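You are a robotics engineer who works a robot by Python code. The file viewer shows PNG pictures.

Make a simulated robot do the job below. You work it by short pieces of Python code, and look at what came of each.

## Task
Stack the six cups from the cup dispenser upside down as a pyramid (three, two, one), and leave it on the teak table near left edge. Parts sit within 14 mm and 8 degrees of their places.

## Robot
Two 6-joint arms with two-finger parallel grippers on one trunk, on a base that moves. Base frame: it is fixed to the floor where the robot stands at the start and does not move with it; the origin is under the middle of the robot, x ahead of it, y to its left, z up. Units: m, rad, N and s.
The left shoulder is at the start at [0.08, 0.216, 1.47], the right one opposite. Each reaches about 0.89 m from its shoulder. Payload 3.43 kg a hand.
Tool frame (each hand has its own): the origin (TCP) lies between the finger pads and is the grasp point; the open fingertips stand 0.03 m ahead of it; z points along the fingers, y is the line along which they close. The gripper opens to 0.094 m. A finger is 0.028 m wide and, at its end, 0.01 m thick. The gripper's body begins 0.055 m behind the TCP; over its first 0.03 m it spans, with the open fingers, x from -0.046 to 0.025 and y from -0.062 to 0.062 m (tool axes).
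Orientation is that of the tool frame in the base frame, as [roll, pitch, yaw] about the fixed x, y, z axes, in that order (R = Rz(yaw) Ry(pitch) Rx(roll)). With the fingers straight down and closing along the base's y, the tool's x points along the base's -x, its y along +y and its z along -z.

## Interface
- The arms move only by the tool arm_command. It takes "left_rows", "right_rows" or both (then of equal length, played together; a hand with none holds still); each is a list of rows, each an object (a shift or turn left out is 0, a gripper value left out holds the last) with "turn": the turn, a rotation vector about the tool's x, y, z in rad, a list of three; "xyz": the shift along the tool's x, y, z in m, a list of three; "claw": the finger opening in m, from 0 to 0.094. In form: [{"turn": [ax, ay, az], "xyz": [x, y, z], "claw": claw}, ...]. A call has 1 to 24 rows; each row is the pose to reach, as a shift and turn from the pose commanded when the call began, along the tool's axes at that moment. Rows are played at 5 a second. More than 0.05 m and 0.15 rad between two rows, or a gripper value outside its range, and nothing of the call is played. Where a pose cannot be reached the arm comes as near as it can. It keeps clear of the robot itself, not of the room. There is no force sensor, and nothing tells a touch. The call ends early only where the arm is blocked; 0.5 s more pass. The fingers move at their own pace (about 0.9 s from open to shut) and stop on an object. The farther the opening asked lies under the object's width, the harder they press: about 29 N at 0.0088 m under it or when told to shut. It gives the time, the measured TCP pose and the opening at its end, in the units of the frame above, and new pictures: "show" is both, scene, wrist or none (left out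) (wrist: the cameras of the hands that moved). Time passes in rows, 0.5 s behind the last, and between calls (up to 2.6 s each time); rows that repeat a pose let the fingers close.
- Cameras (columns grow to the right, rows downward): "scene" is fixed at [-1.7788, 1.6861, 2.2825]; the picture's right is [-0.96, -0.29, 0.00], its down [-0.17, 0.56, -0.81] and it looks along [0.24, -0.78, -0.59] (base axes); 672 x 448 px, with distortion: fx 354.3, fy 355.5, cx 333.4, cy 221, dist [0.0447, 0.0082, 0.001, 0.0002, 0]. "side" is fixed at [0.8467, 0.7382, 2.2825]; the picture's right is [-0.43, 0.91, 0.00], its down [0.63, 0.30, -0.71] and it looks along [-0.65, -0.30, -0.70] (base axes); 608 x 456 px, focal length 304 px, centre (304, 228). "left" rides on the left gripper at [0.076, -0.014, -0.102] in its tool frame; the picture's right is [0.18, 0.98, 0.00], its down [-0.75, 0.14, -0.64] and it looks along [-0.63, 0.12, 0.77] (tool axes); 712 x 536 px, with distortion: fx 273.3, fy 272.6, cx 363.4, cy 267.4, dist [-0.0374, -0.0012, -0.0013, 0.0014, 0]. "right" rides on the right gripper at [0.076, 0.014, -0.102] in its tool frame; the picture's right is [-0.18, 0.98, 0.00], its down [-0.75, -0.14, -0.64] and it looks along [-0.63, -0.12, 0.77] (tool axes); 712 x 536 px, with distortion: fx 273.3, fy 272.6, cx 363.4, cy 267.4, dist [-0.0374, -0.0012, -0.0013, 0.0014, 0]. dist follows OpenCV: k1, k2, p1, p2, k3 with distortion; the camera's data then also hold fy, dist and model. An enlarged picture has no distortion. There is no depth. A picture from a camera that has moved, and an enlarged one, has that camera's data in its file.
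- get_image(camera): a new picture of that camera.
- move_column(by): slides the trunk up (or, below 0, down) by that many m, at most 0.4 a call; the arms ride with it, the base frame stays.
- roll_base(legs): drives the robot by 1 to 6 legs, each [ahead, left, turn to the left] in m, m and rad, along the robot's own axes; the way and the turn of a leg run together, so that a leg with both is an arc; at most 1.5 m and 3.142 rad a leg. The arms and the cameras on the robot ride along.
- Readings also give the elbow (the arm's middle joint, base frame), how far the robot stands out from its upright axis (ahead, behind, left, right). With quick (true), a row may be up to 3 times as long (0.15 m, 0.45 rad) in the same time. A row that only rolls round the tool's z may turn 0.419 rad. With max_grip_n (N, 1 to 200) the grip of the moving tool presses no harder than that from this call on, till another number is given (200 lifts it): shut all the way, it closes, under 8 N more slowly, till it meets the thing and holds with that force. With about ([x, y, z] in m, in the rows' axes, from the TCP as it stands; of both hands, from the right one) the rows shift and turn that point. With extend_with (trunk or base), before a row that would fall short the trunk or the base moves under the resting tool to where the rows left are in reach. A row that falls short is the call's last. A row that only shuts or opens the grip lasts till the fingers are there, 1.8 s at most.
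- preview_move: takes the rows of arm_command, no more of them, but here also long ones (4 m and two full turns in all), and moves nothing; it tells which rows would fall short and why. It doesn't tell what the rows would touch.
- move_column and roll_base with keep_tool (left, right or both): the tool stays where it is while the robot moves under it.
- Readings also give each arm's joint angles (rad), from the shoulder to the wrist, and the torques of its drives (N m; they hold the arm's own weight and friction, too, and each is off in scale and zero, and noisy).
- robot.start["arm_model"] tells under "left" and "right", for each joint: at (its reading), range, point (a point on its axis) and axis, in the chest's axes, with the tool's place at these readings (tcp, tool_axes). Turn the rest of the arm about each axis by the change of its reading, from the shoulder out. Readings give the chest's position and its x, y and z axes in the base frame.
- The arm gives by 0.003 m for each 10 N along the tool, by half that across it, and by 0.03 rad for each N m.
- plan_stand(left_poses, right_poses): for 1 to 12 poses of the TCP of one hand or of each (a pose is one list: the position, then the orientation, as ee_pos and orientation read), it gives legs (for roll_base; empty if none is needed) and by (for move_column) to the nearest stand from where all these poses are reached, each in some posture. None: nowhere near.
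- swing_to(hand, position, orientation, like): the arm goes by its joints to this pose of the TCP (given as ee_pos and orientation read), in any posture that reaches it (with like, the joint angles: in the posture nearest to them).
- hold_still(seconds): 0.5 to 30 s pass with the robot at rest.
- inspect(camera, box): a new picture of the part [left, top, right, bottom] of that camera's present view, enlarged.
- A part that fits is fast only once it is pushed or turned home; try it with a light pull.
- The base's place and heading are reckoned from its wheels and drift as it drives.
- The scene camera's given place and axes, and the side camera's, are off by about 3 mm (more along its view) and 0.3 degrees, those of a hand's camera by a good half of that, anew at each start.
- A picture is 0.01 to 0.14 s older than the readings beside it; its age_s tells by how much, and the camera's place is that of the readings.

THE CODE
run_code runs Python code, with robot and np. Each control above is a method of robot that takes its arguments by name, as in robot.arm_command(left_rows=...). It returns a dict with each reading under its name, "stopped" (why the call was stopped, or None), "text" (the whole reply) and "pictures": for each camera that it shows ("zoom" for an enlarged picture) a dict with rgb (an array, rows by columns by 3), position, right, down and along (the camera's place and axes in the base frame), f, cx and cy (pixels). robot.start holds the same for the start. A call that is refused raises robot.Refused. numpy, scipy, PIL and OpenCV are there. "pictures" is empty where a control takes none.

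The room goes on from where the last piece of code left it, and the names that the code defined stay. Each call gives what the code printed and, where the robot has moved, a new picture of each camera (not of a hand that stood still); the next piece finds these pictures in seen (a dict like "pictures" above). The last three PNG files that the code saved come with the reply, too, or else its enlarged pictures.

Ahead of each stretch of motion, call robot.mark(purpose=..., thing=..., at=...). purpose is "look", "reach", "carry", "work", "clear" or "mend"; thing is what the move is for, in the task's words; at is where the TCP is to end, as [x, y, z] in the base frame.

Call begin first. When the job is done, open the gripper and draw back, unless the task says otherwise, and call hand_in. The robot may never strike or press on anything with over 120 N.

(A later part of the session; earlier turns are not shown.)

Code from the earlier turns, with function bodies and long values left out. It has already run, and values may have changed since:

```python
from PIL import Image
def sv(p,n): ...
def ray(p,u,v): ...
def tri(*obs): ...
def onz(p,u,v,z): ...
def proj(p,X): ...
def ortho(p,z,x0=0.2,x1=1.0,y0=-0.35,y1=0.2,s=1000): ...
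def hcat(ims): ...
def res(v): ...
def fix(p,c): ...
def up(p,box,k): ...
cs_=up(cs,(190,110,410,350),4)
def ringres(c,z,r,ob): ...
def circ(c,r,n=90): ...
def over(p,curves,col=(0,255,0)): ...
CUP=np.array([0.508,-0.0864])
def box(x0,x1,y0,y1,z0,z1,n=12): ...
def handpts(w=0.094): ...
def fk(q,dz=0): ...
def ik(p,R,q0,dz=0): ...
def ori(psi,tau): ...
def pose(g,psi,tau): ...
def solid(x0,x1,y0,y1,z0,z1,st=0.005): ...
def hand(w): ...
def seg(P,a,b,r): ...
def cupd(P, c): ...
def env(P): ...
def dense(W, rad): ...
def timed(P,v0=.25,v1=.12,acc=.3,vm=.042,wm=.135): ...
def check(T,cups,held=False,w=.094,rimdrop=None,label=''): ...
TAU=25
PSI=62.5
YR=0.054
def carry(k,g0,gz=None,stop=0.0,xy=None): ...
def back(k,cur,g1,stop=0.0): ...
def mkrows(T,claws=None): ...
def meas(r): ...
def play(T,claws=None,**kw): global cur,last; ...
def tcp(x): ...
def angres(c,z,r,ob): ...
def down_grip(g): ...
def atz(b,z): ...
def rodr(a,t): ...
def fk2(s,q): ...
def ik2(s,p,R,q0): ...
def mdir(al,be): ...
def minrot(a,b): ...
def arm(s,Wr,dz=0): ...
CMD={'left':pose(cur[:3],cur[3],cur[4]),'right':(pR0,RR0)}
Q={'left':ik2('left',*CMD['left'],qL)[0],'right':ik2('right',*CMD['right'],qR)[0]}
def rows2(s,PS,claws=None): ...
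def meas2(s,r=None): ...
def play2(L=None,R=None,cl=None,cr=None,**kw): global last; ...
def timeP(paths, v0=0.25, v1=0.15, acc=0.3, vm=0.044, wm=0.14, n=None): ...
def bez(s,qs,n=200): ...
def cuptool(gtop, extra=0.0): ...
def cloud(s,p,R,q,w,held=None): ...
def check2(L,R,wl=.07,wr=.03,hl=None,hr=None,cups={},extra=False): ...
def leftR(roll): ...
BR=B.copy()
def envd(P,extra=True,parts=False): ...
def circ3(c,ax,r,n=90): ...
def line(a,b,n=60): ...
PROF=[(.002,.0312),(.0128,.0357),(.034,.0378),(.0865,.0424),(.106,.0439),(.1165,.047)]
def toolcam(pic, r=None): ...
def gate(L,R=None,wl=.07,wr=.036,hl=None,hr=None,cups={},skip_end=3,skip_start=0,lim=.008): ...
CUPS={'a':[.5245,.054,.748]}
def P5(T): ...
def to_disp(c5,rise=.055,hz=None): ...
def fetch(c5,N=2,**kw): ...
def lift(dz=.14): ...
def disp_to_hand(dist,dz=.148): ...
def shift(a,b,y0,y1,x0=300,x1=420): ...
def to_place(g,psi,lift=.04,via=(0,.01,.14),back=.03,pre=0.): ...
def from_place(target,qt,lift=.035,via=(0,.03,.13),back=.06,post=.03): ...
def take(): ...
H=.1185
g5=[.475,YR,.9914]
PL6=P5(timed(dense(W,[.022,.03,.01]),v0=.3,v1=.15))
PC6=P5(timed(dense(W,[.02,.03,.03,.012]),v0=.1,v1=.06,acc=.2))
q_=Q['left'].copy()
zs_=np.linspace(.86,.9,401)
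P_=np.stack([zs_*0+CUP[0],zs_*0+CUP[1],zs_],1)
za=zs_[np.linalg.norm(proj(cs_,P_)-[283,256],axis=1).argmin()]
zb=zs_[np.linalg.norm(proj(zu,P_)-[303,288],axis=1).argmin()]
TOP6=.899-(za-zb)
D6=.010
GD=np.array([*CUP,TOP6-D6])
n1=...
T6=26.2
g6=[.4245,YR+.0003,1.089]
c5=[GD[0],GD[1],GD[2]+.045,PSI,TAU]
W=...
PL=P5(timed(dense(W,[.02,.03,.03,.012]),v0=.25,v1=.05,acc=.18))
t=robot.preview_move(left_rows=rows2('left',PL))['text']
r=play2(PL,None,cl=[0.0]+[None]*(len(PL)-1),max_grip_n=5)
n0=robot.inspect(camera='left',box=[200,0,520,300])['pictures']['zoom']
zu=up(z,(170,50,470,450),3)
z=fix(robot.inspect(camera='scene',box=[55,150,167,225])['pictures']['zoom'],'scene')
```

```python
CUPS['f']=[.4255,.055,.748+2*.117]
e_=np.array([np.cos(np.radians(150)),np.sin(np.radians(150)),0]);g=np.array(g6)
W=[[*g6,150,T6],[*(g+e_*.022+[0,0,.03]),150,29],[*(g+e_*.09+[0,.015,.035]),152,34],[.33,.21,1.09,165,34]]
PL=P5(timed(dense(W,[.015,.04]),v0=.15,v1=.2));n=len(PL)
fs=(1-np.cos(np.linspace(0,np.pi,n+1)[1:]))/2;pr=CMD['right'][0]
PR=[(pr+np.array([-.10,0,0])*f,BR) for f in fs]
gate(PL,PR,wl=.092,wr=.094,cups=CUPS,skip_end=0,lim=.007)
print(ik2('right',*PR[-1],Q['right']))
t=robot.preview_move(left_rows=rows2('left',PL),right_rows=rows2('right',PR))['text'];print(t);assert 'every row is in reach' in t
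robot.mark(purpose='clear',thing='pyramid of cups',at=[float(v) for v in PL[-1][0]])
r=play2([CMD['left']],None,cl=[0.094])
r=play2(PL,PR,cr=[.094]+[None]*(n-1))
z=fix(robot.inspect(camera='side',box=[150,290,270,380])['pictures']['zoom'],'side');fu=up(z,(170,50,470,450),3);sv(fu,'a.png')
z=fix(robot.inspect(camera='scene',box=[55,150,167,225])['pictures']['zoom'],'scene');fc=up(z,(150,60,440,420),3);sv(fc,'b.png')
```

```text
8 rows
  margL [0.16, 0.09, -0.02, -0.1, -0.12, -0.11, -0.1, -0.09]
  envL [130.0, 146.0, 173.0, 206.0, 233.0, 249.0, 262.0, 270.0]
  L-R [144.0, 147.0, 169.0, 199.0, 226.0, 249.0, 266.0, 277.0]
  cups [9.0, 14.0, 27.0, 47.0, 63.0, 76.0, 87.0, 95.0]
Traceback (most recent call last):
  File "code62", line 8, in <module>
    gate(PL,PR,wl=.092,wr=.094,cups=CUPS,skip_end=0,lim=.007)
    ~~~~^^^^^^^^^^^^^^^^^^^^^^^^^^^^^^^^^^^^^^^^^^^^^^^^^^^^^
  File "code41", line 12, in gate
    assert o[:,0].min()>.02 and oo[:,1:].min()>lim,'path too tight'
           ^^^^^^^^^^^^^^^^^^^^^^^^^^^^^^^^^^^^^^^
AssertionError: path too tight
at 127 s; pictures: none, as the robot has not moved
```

```python
W=[[*g6,150,T6],[*(g+e_*.015+[0,0,.045]),150,28],[.42,.13,1.14,160,28],[.43,.22,1.12,170,26]]
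PL=P5(timed(dense(W,[.012,.04]),v0=.15,v1=.2));n=len(PL)
fs=(1-np.cos(np.linspace(0,np.pi,n+1)[1:]))/2;pr=CMD['right'][0]
PR=[(pr+np.array([-.06,0,0])*f,BR) for f in fs]
print(ik2('right',*PR[-1],Q['right']))
gate(PL,PR,wl=.092,wr=.094,cups=CUPS,skip_end=0,lim=.007)
t=robot.preview_move(left_rows=rows2('left',PL),right_rows=rows2('right',PR))['text'];print(t);assert 'every row is in reach' in t
robot.mark(purpose='clear',thing='pyramid of cups',at=[float(v) for v in PL[-1][0]])
r=play2([CMD['left']],None,cl=[0.094])
r=play2(PL,PR,cr=[.094]+[None]*(n-1))
z=fix(robot.inspect(camera='side',box=[150,290,270,380])['pictures']['zoom'],'side');fu=up(z,(170,50,470,450),3);sv(fu,'a.png')
z=fix(robot.inspect(camera='scene',box=[55,150,167,225])['pictures']['zoom'],'scene');fc=up(z,(150,60,440,420),3);sv(fc,'b.png')
```

```text
(array([ 0.43075405, -0.00517506,  0.        ,  2.18712972,  1.75163363,
       -1.82227017,  0.6341319 ]), np.float64(0.1848598330155271))
8 rows
  margL [0.14, 0.07, 0.03, 0.02, 0.02, 0.03, 0.03, 0.04]
  envL [130.0, 142.0, 175.0, 214.0, 243.0, 260.0, 274.0, 281.0]
  L-R [141.0, 136.0, 154.0, 188.0, 220.0, 246.0, 265.0, 276.0]
  cups [9.0, 13.0, 16.0, 17.0, 26.0, 44.0, 61.0, 73.0]
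Traceback (most recent call last):
  File "code63", line 7, in <module>
    gate(PL,PR,wl=.092,wr=.094,cups=CUPS,skip_end=0,lim=.007)
    ~~~~^^^^^^^^^^^^^^^^^^^^^^^^^^^^^^^^^^^^^^^^^^^^^^^^^^^^^
  File "code41", line 12, in gate
    assert o[:,0].min()>.02 and oo[:,1:].min()>lim,'path too tight'
           ^^^^^^^^^^^^^^^^^^^^^^^^^^^^^^^^^^^^^^^
AssertionError: path too tight
at 127 s; pictures: none, as the robot has not moved
```

```python
W=[[*g6,150,T6],[*(g+e_*.012+[0,0,.043]),150,31],[.435,.13,1.135,158,32],[.45,.22,1.11,168,30]]
PL=P5(timed(dense(W,[.012,.04]),v0=.15,v1=.2));n=len(PL)
fs=(1-np.cos(np.linspace(0,np.pi,n+1)[1:]))/2
PR=[(pr+np.array([-.06,0,0])*f,BR) for f in fs]
gate(PL,PR,wl=.092,wr=.094,cups=CUPS,skip_end=0,lim=.007)
t=robot.preview_move(left_rows=rows2('left',PL),right_rows=rows2('right',PR))['text'];print(t);assert 'every row is in reach' in t
robot.mark(purpose='clear',thing='pyramid of cups',at=[float(v) for v in PL[-1][0]])
r=play2([CMD['left']],None,cl=[0.094])
r=play2(PL,PR,cr=[.094]+[None]*(n-1))
z=fix(robot.inspect(camera='side',box=[150,290,270,380])['pictures']['zoom'],'side');fu=up(z,(170,50,470,450),3);sv(fu,'a.png')
z=fix(robot.inspect(camera='scene',box=[55,150,167,225])['pictures']['zoom'],'scene');fc=up(z,(150,60,440,420),3);sv(fc,'b.png')
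```

```text
8 rows
  margL [0.16, 0.12, 0.08, 0.08, 0.1, 0.12, 0.14, 0.15]
  envL [130.0, 142.0, 176.0, 214.0, 240.0, 254.0, 261.0, 266.0]
  L-R [141.0, 136.0, 156.0, 191.0, 224.0, 250.0, 269.0, 280.0]
  cups [9.0, 14.0, 13.0, 11.0, 22.0, 44.0, 63.0, 74.0]
every row is in reach
left t 127.6 tcp [0.4192 0.0592 1.1018] err mm [ 0.4  1.6 -0.7] rot [ 0.2  -0.03  0.15] w 0.0938 chest 1.4694
left t 129.7 tcp [0.4412 0.2236 1.1239] err mm [-1.5  2.   0.9] rot [-0.25 -0.09 -0.14] w 0.0938 chest 1.4694
right t 129.7 tcp [ 0.3939 -0.1436  1.2571] err mm [ 1.1  0.3 -1.9] rot [ 0.05  0.05 -0.2 ] w 0.0937 chest 1.4694
at 130 s; pictures: scene, right, left, side, a.png, b.png
```

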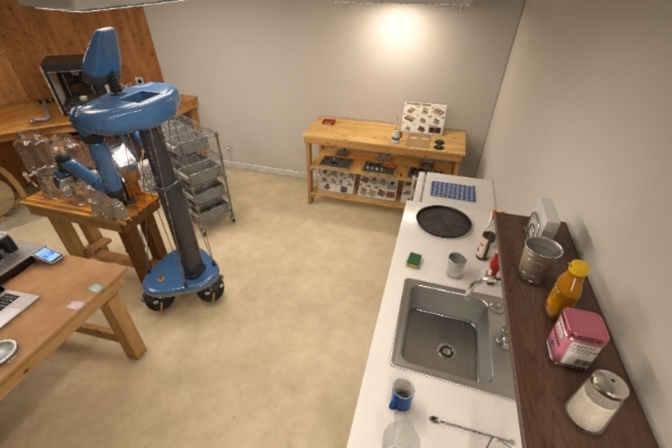

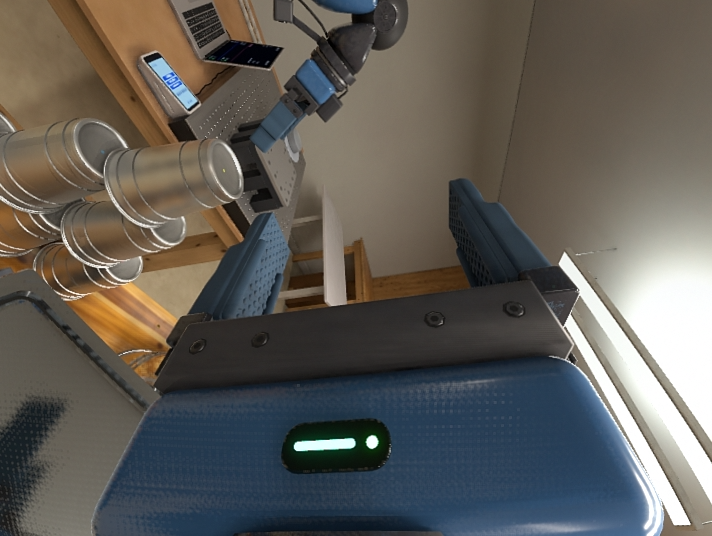

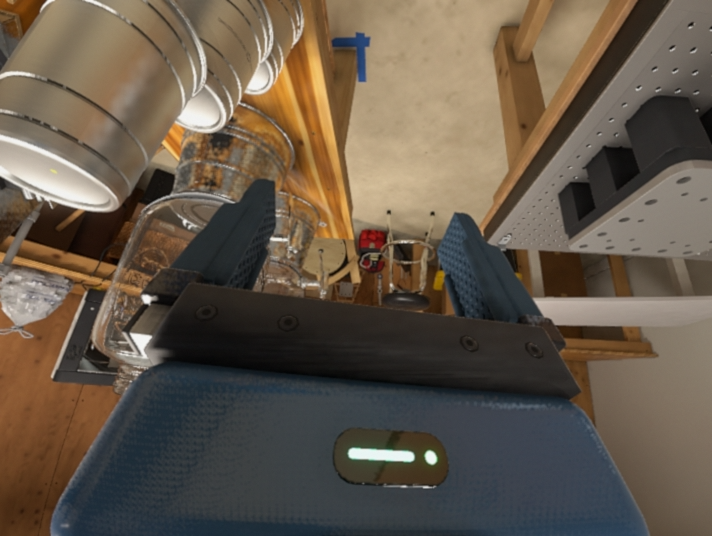

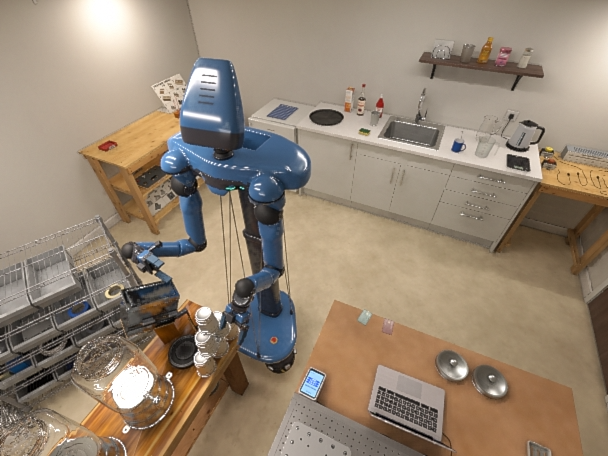

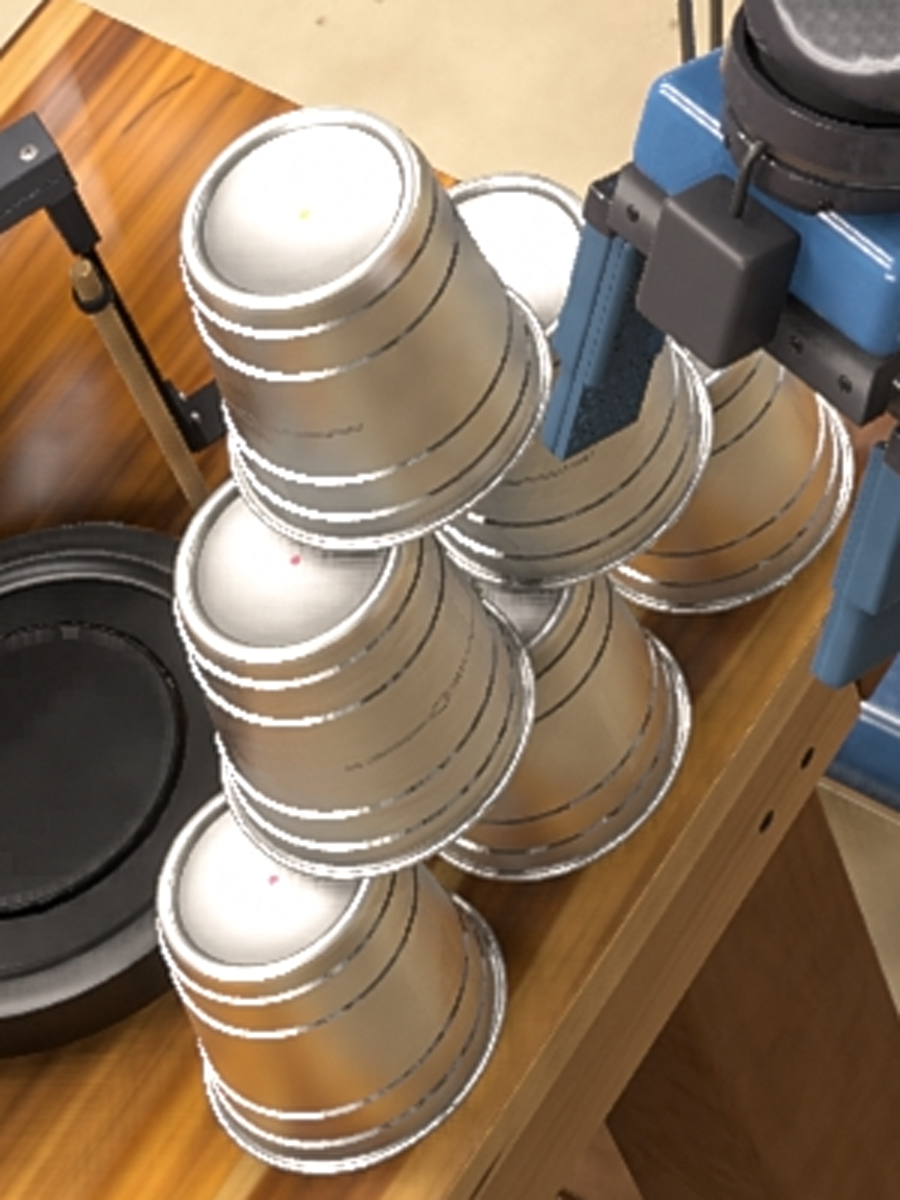

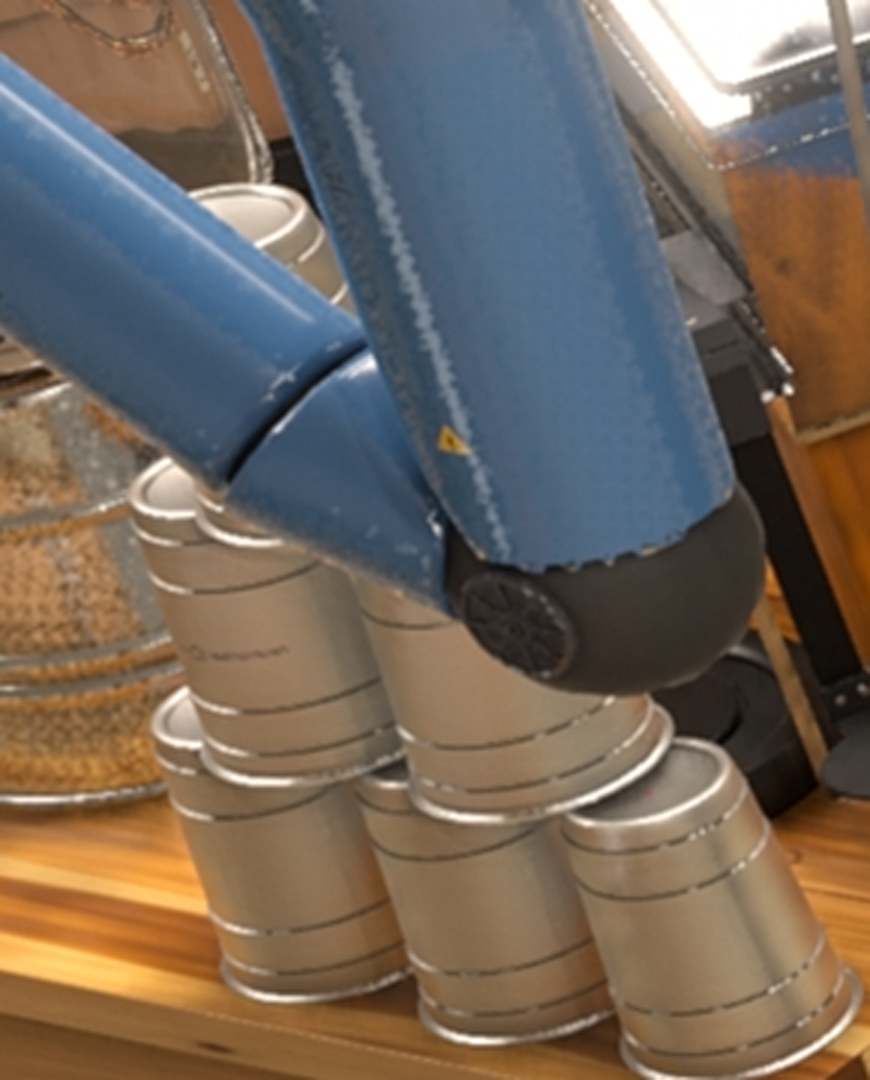

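```python
ideal=[((.3245,.054),.867),((.4245,.054),.867),((.5245,.054),.867),((.3745,.054),.9845),((.4745,.054),.9845),((.4245,.054),1.102)]
cv_=[circ([*c,t_-h],r_,50) for h,r_ in (PROF[0],PROF[-1]) for c,t_ in ideal]
over(fu,cv_).save('a.png')
z=robot.inspect(camera='right',box=[0,90,280,310])['pictures']['zoom'];over(up(z,(0,0,712,539),2),cv_).save('b.png')
```

```text
at 130 s; pictures: a.png, b.png
```

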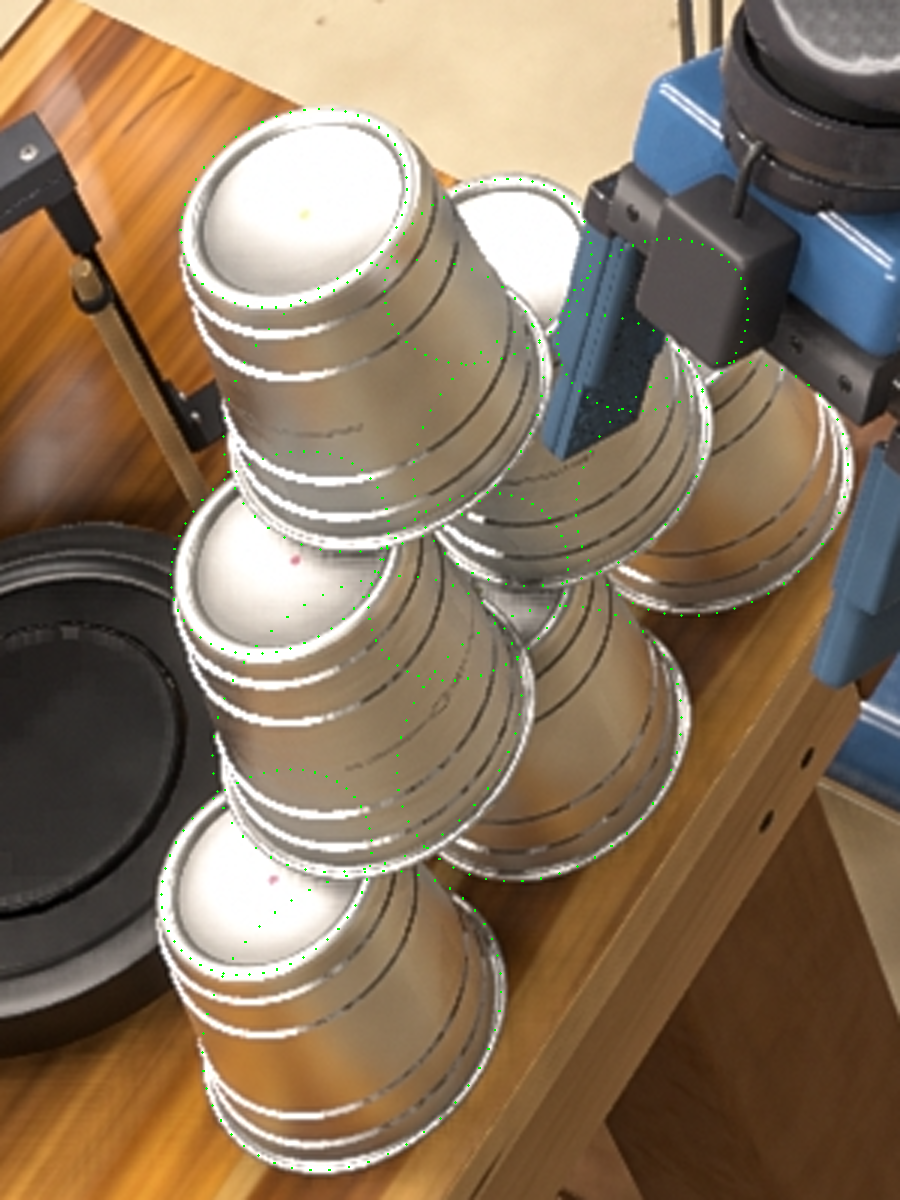

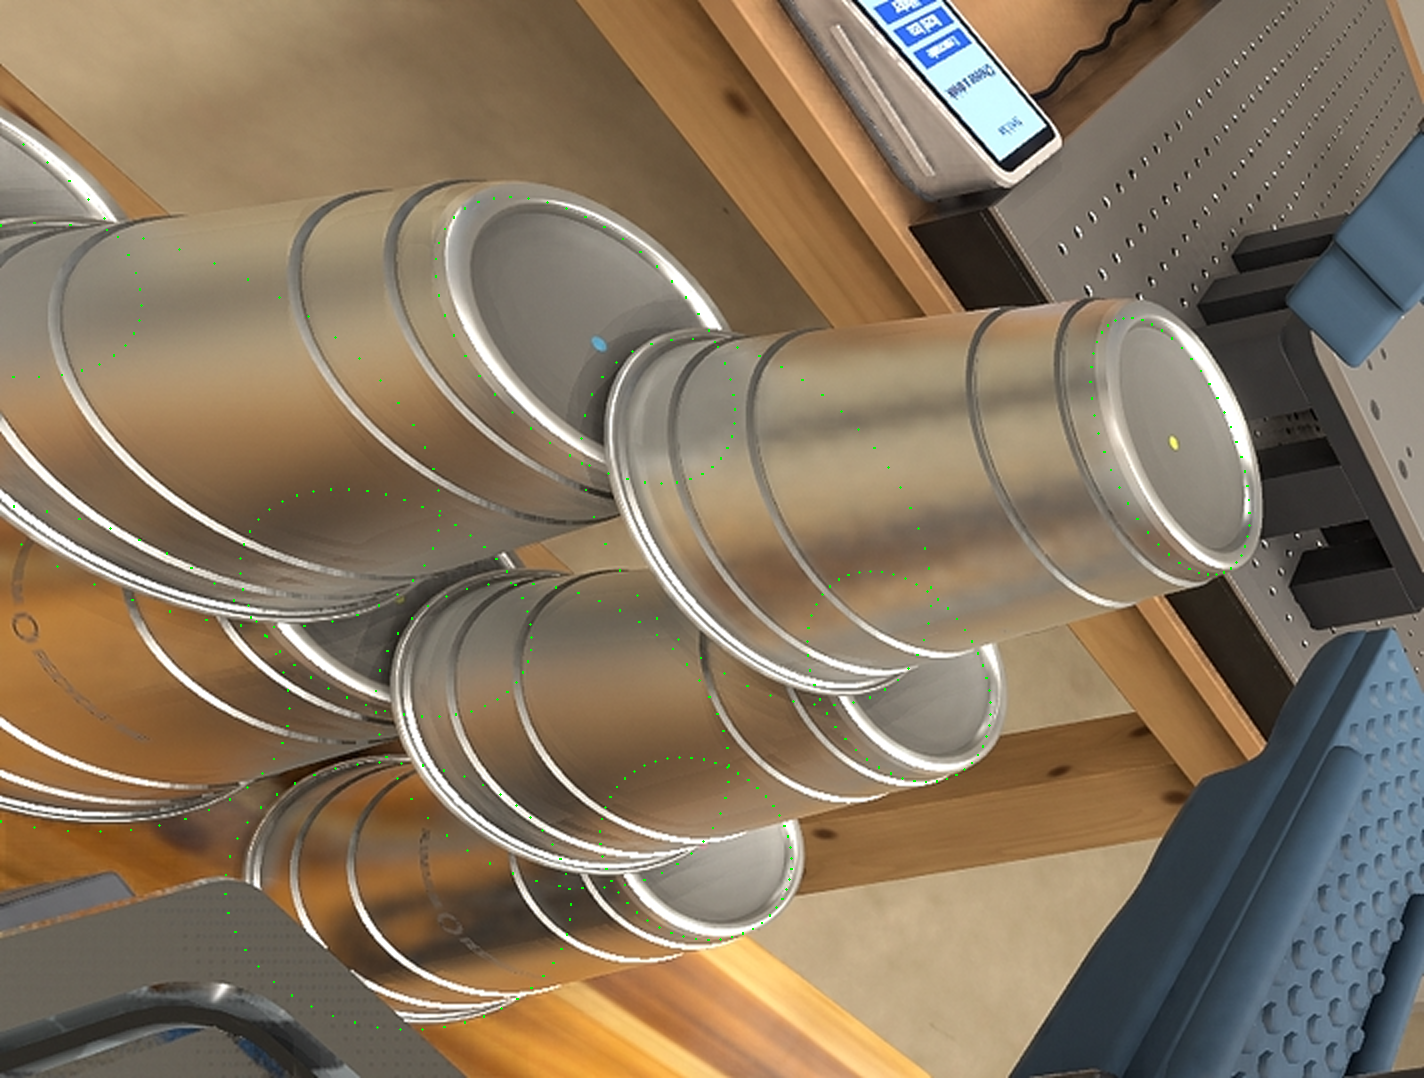

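Request:
hand_in()

```text
Handed in.
```

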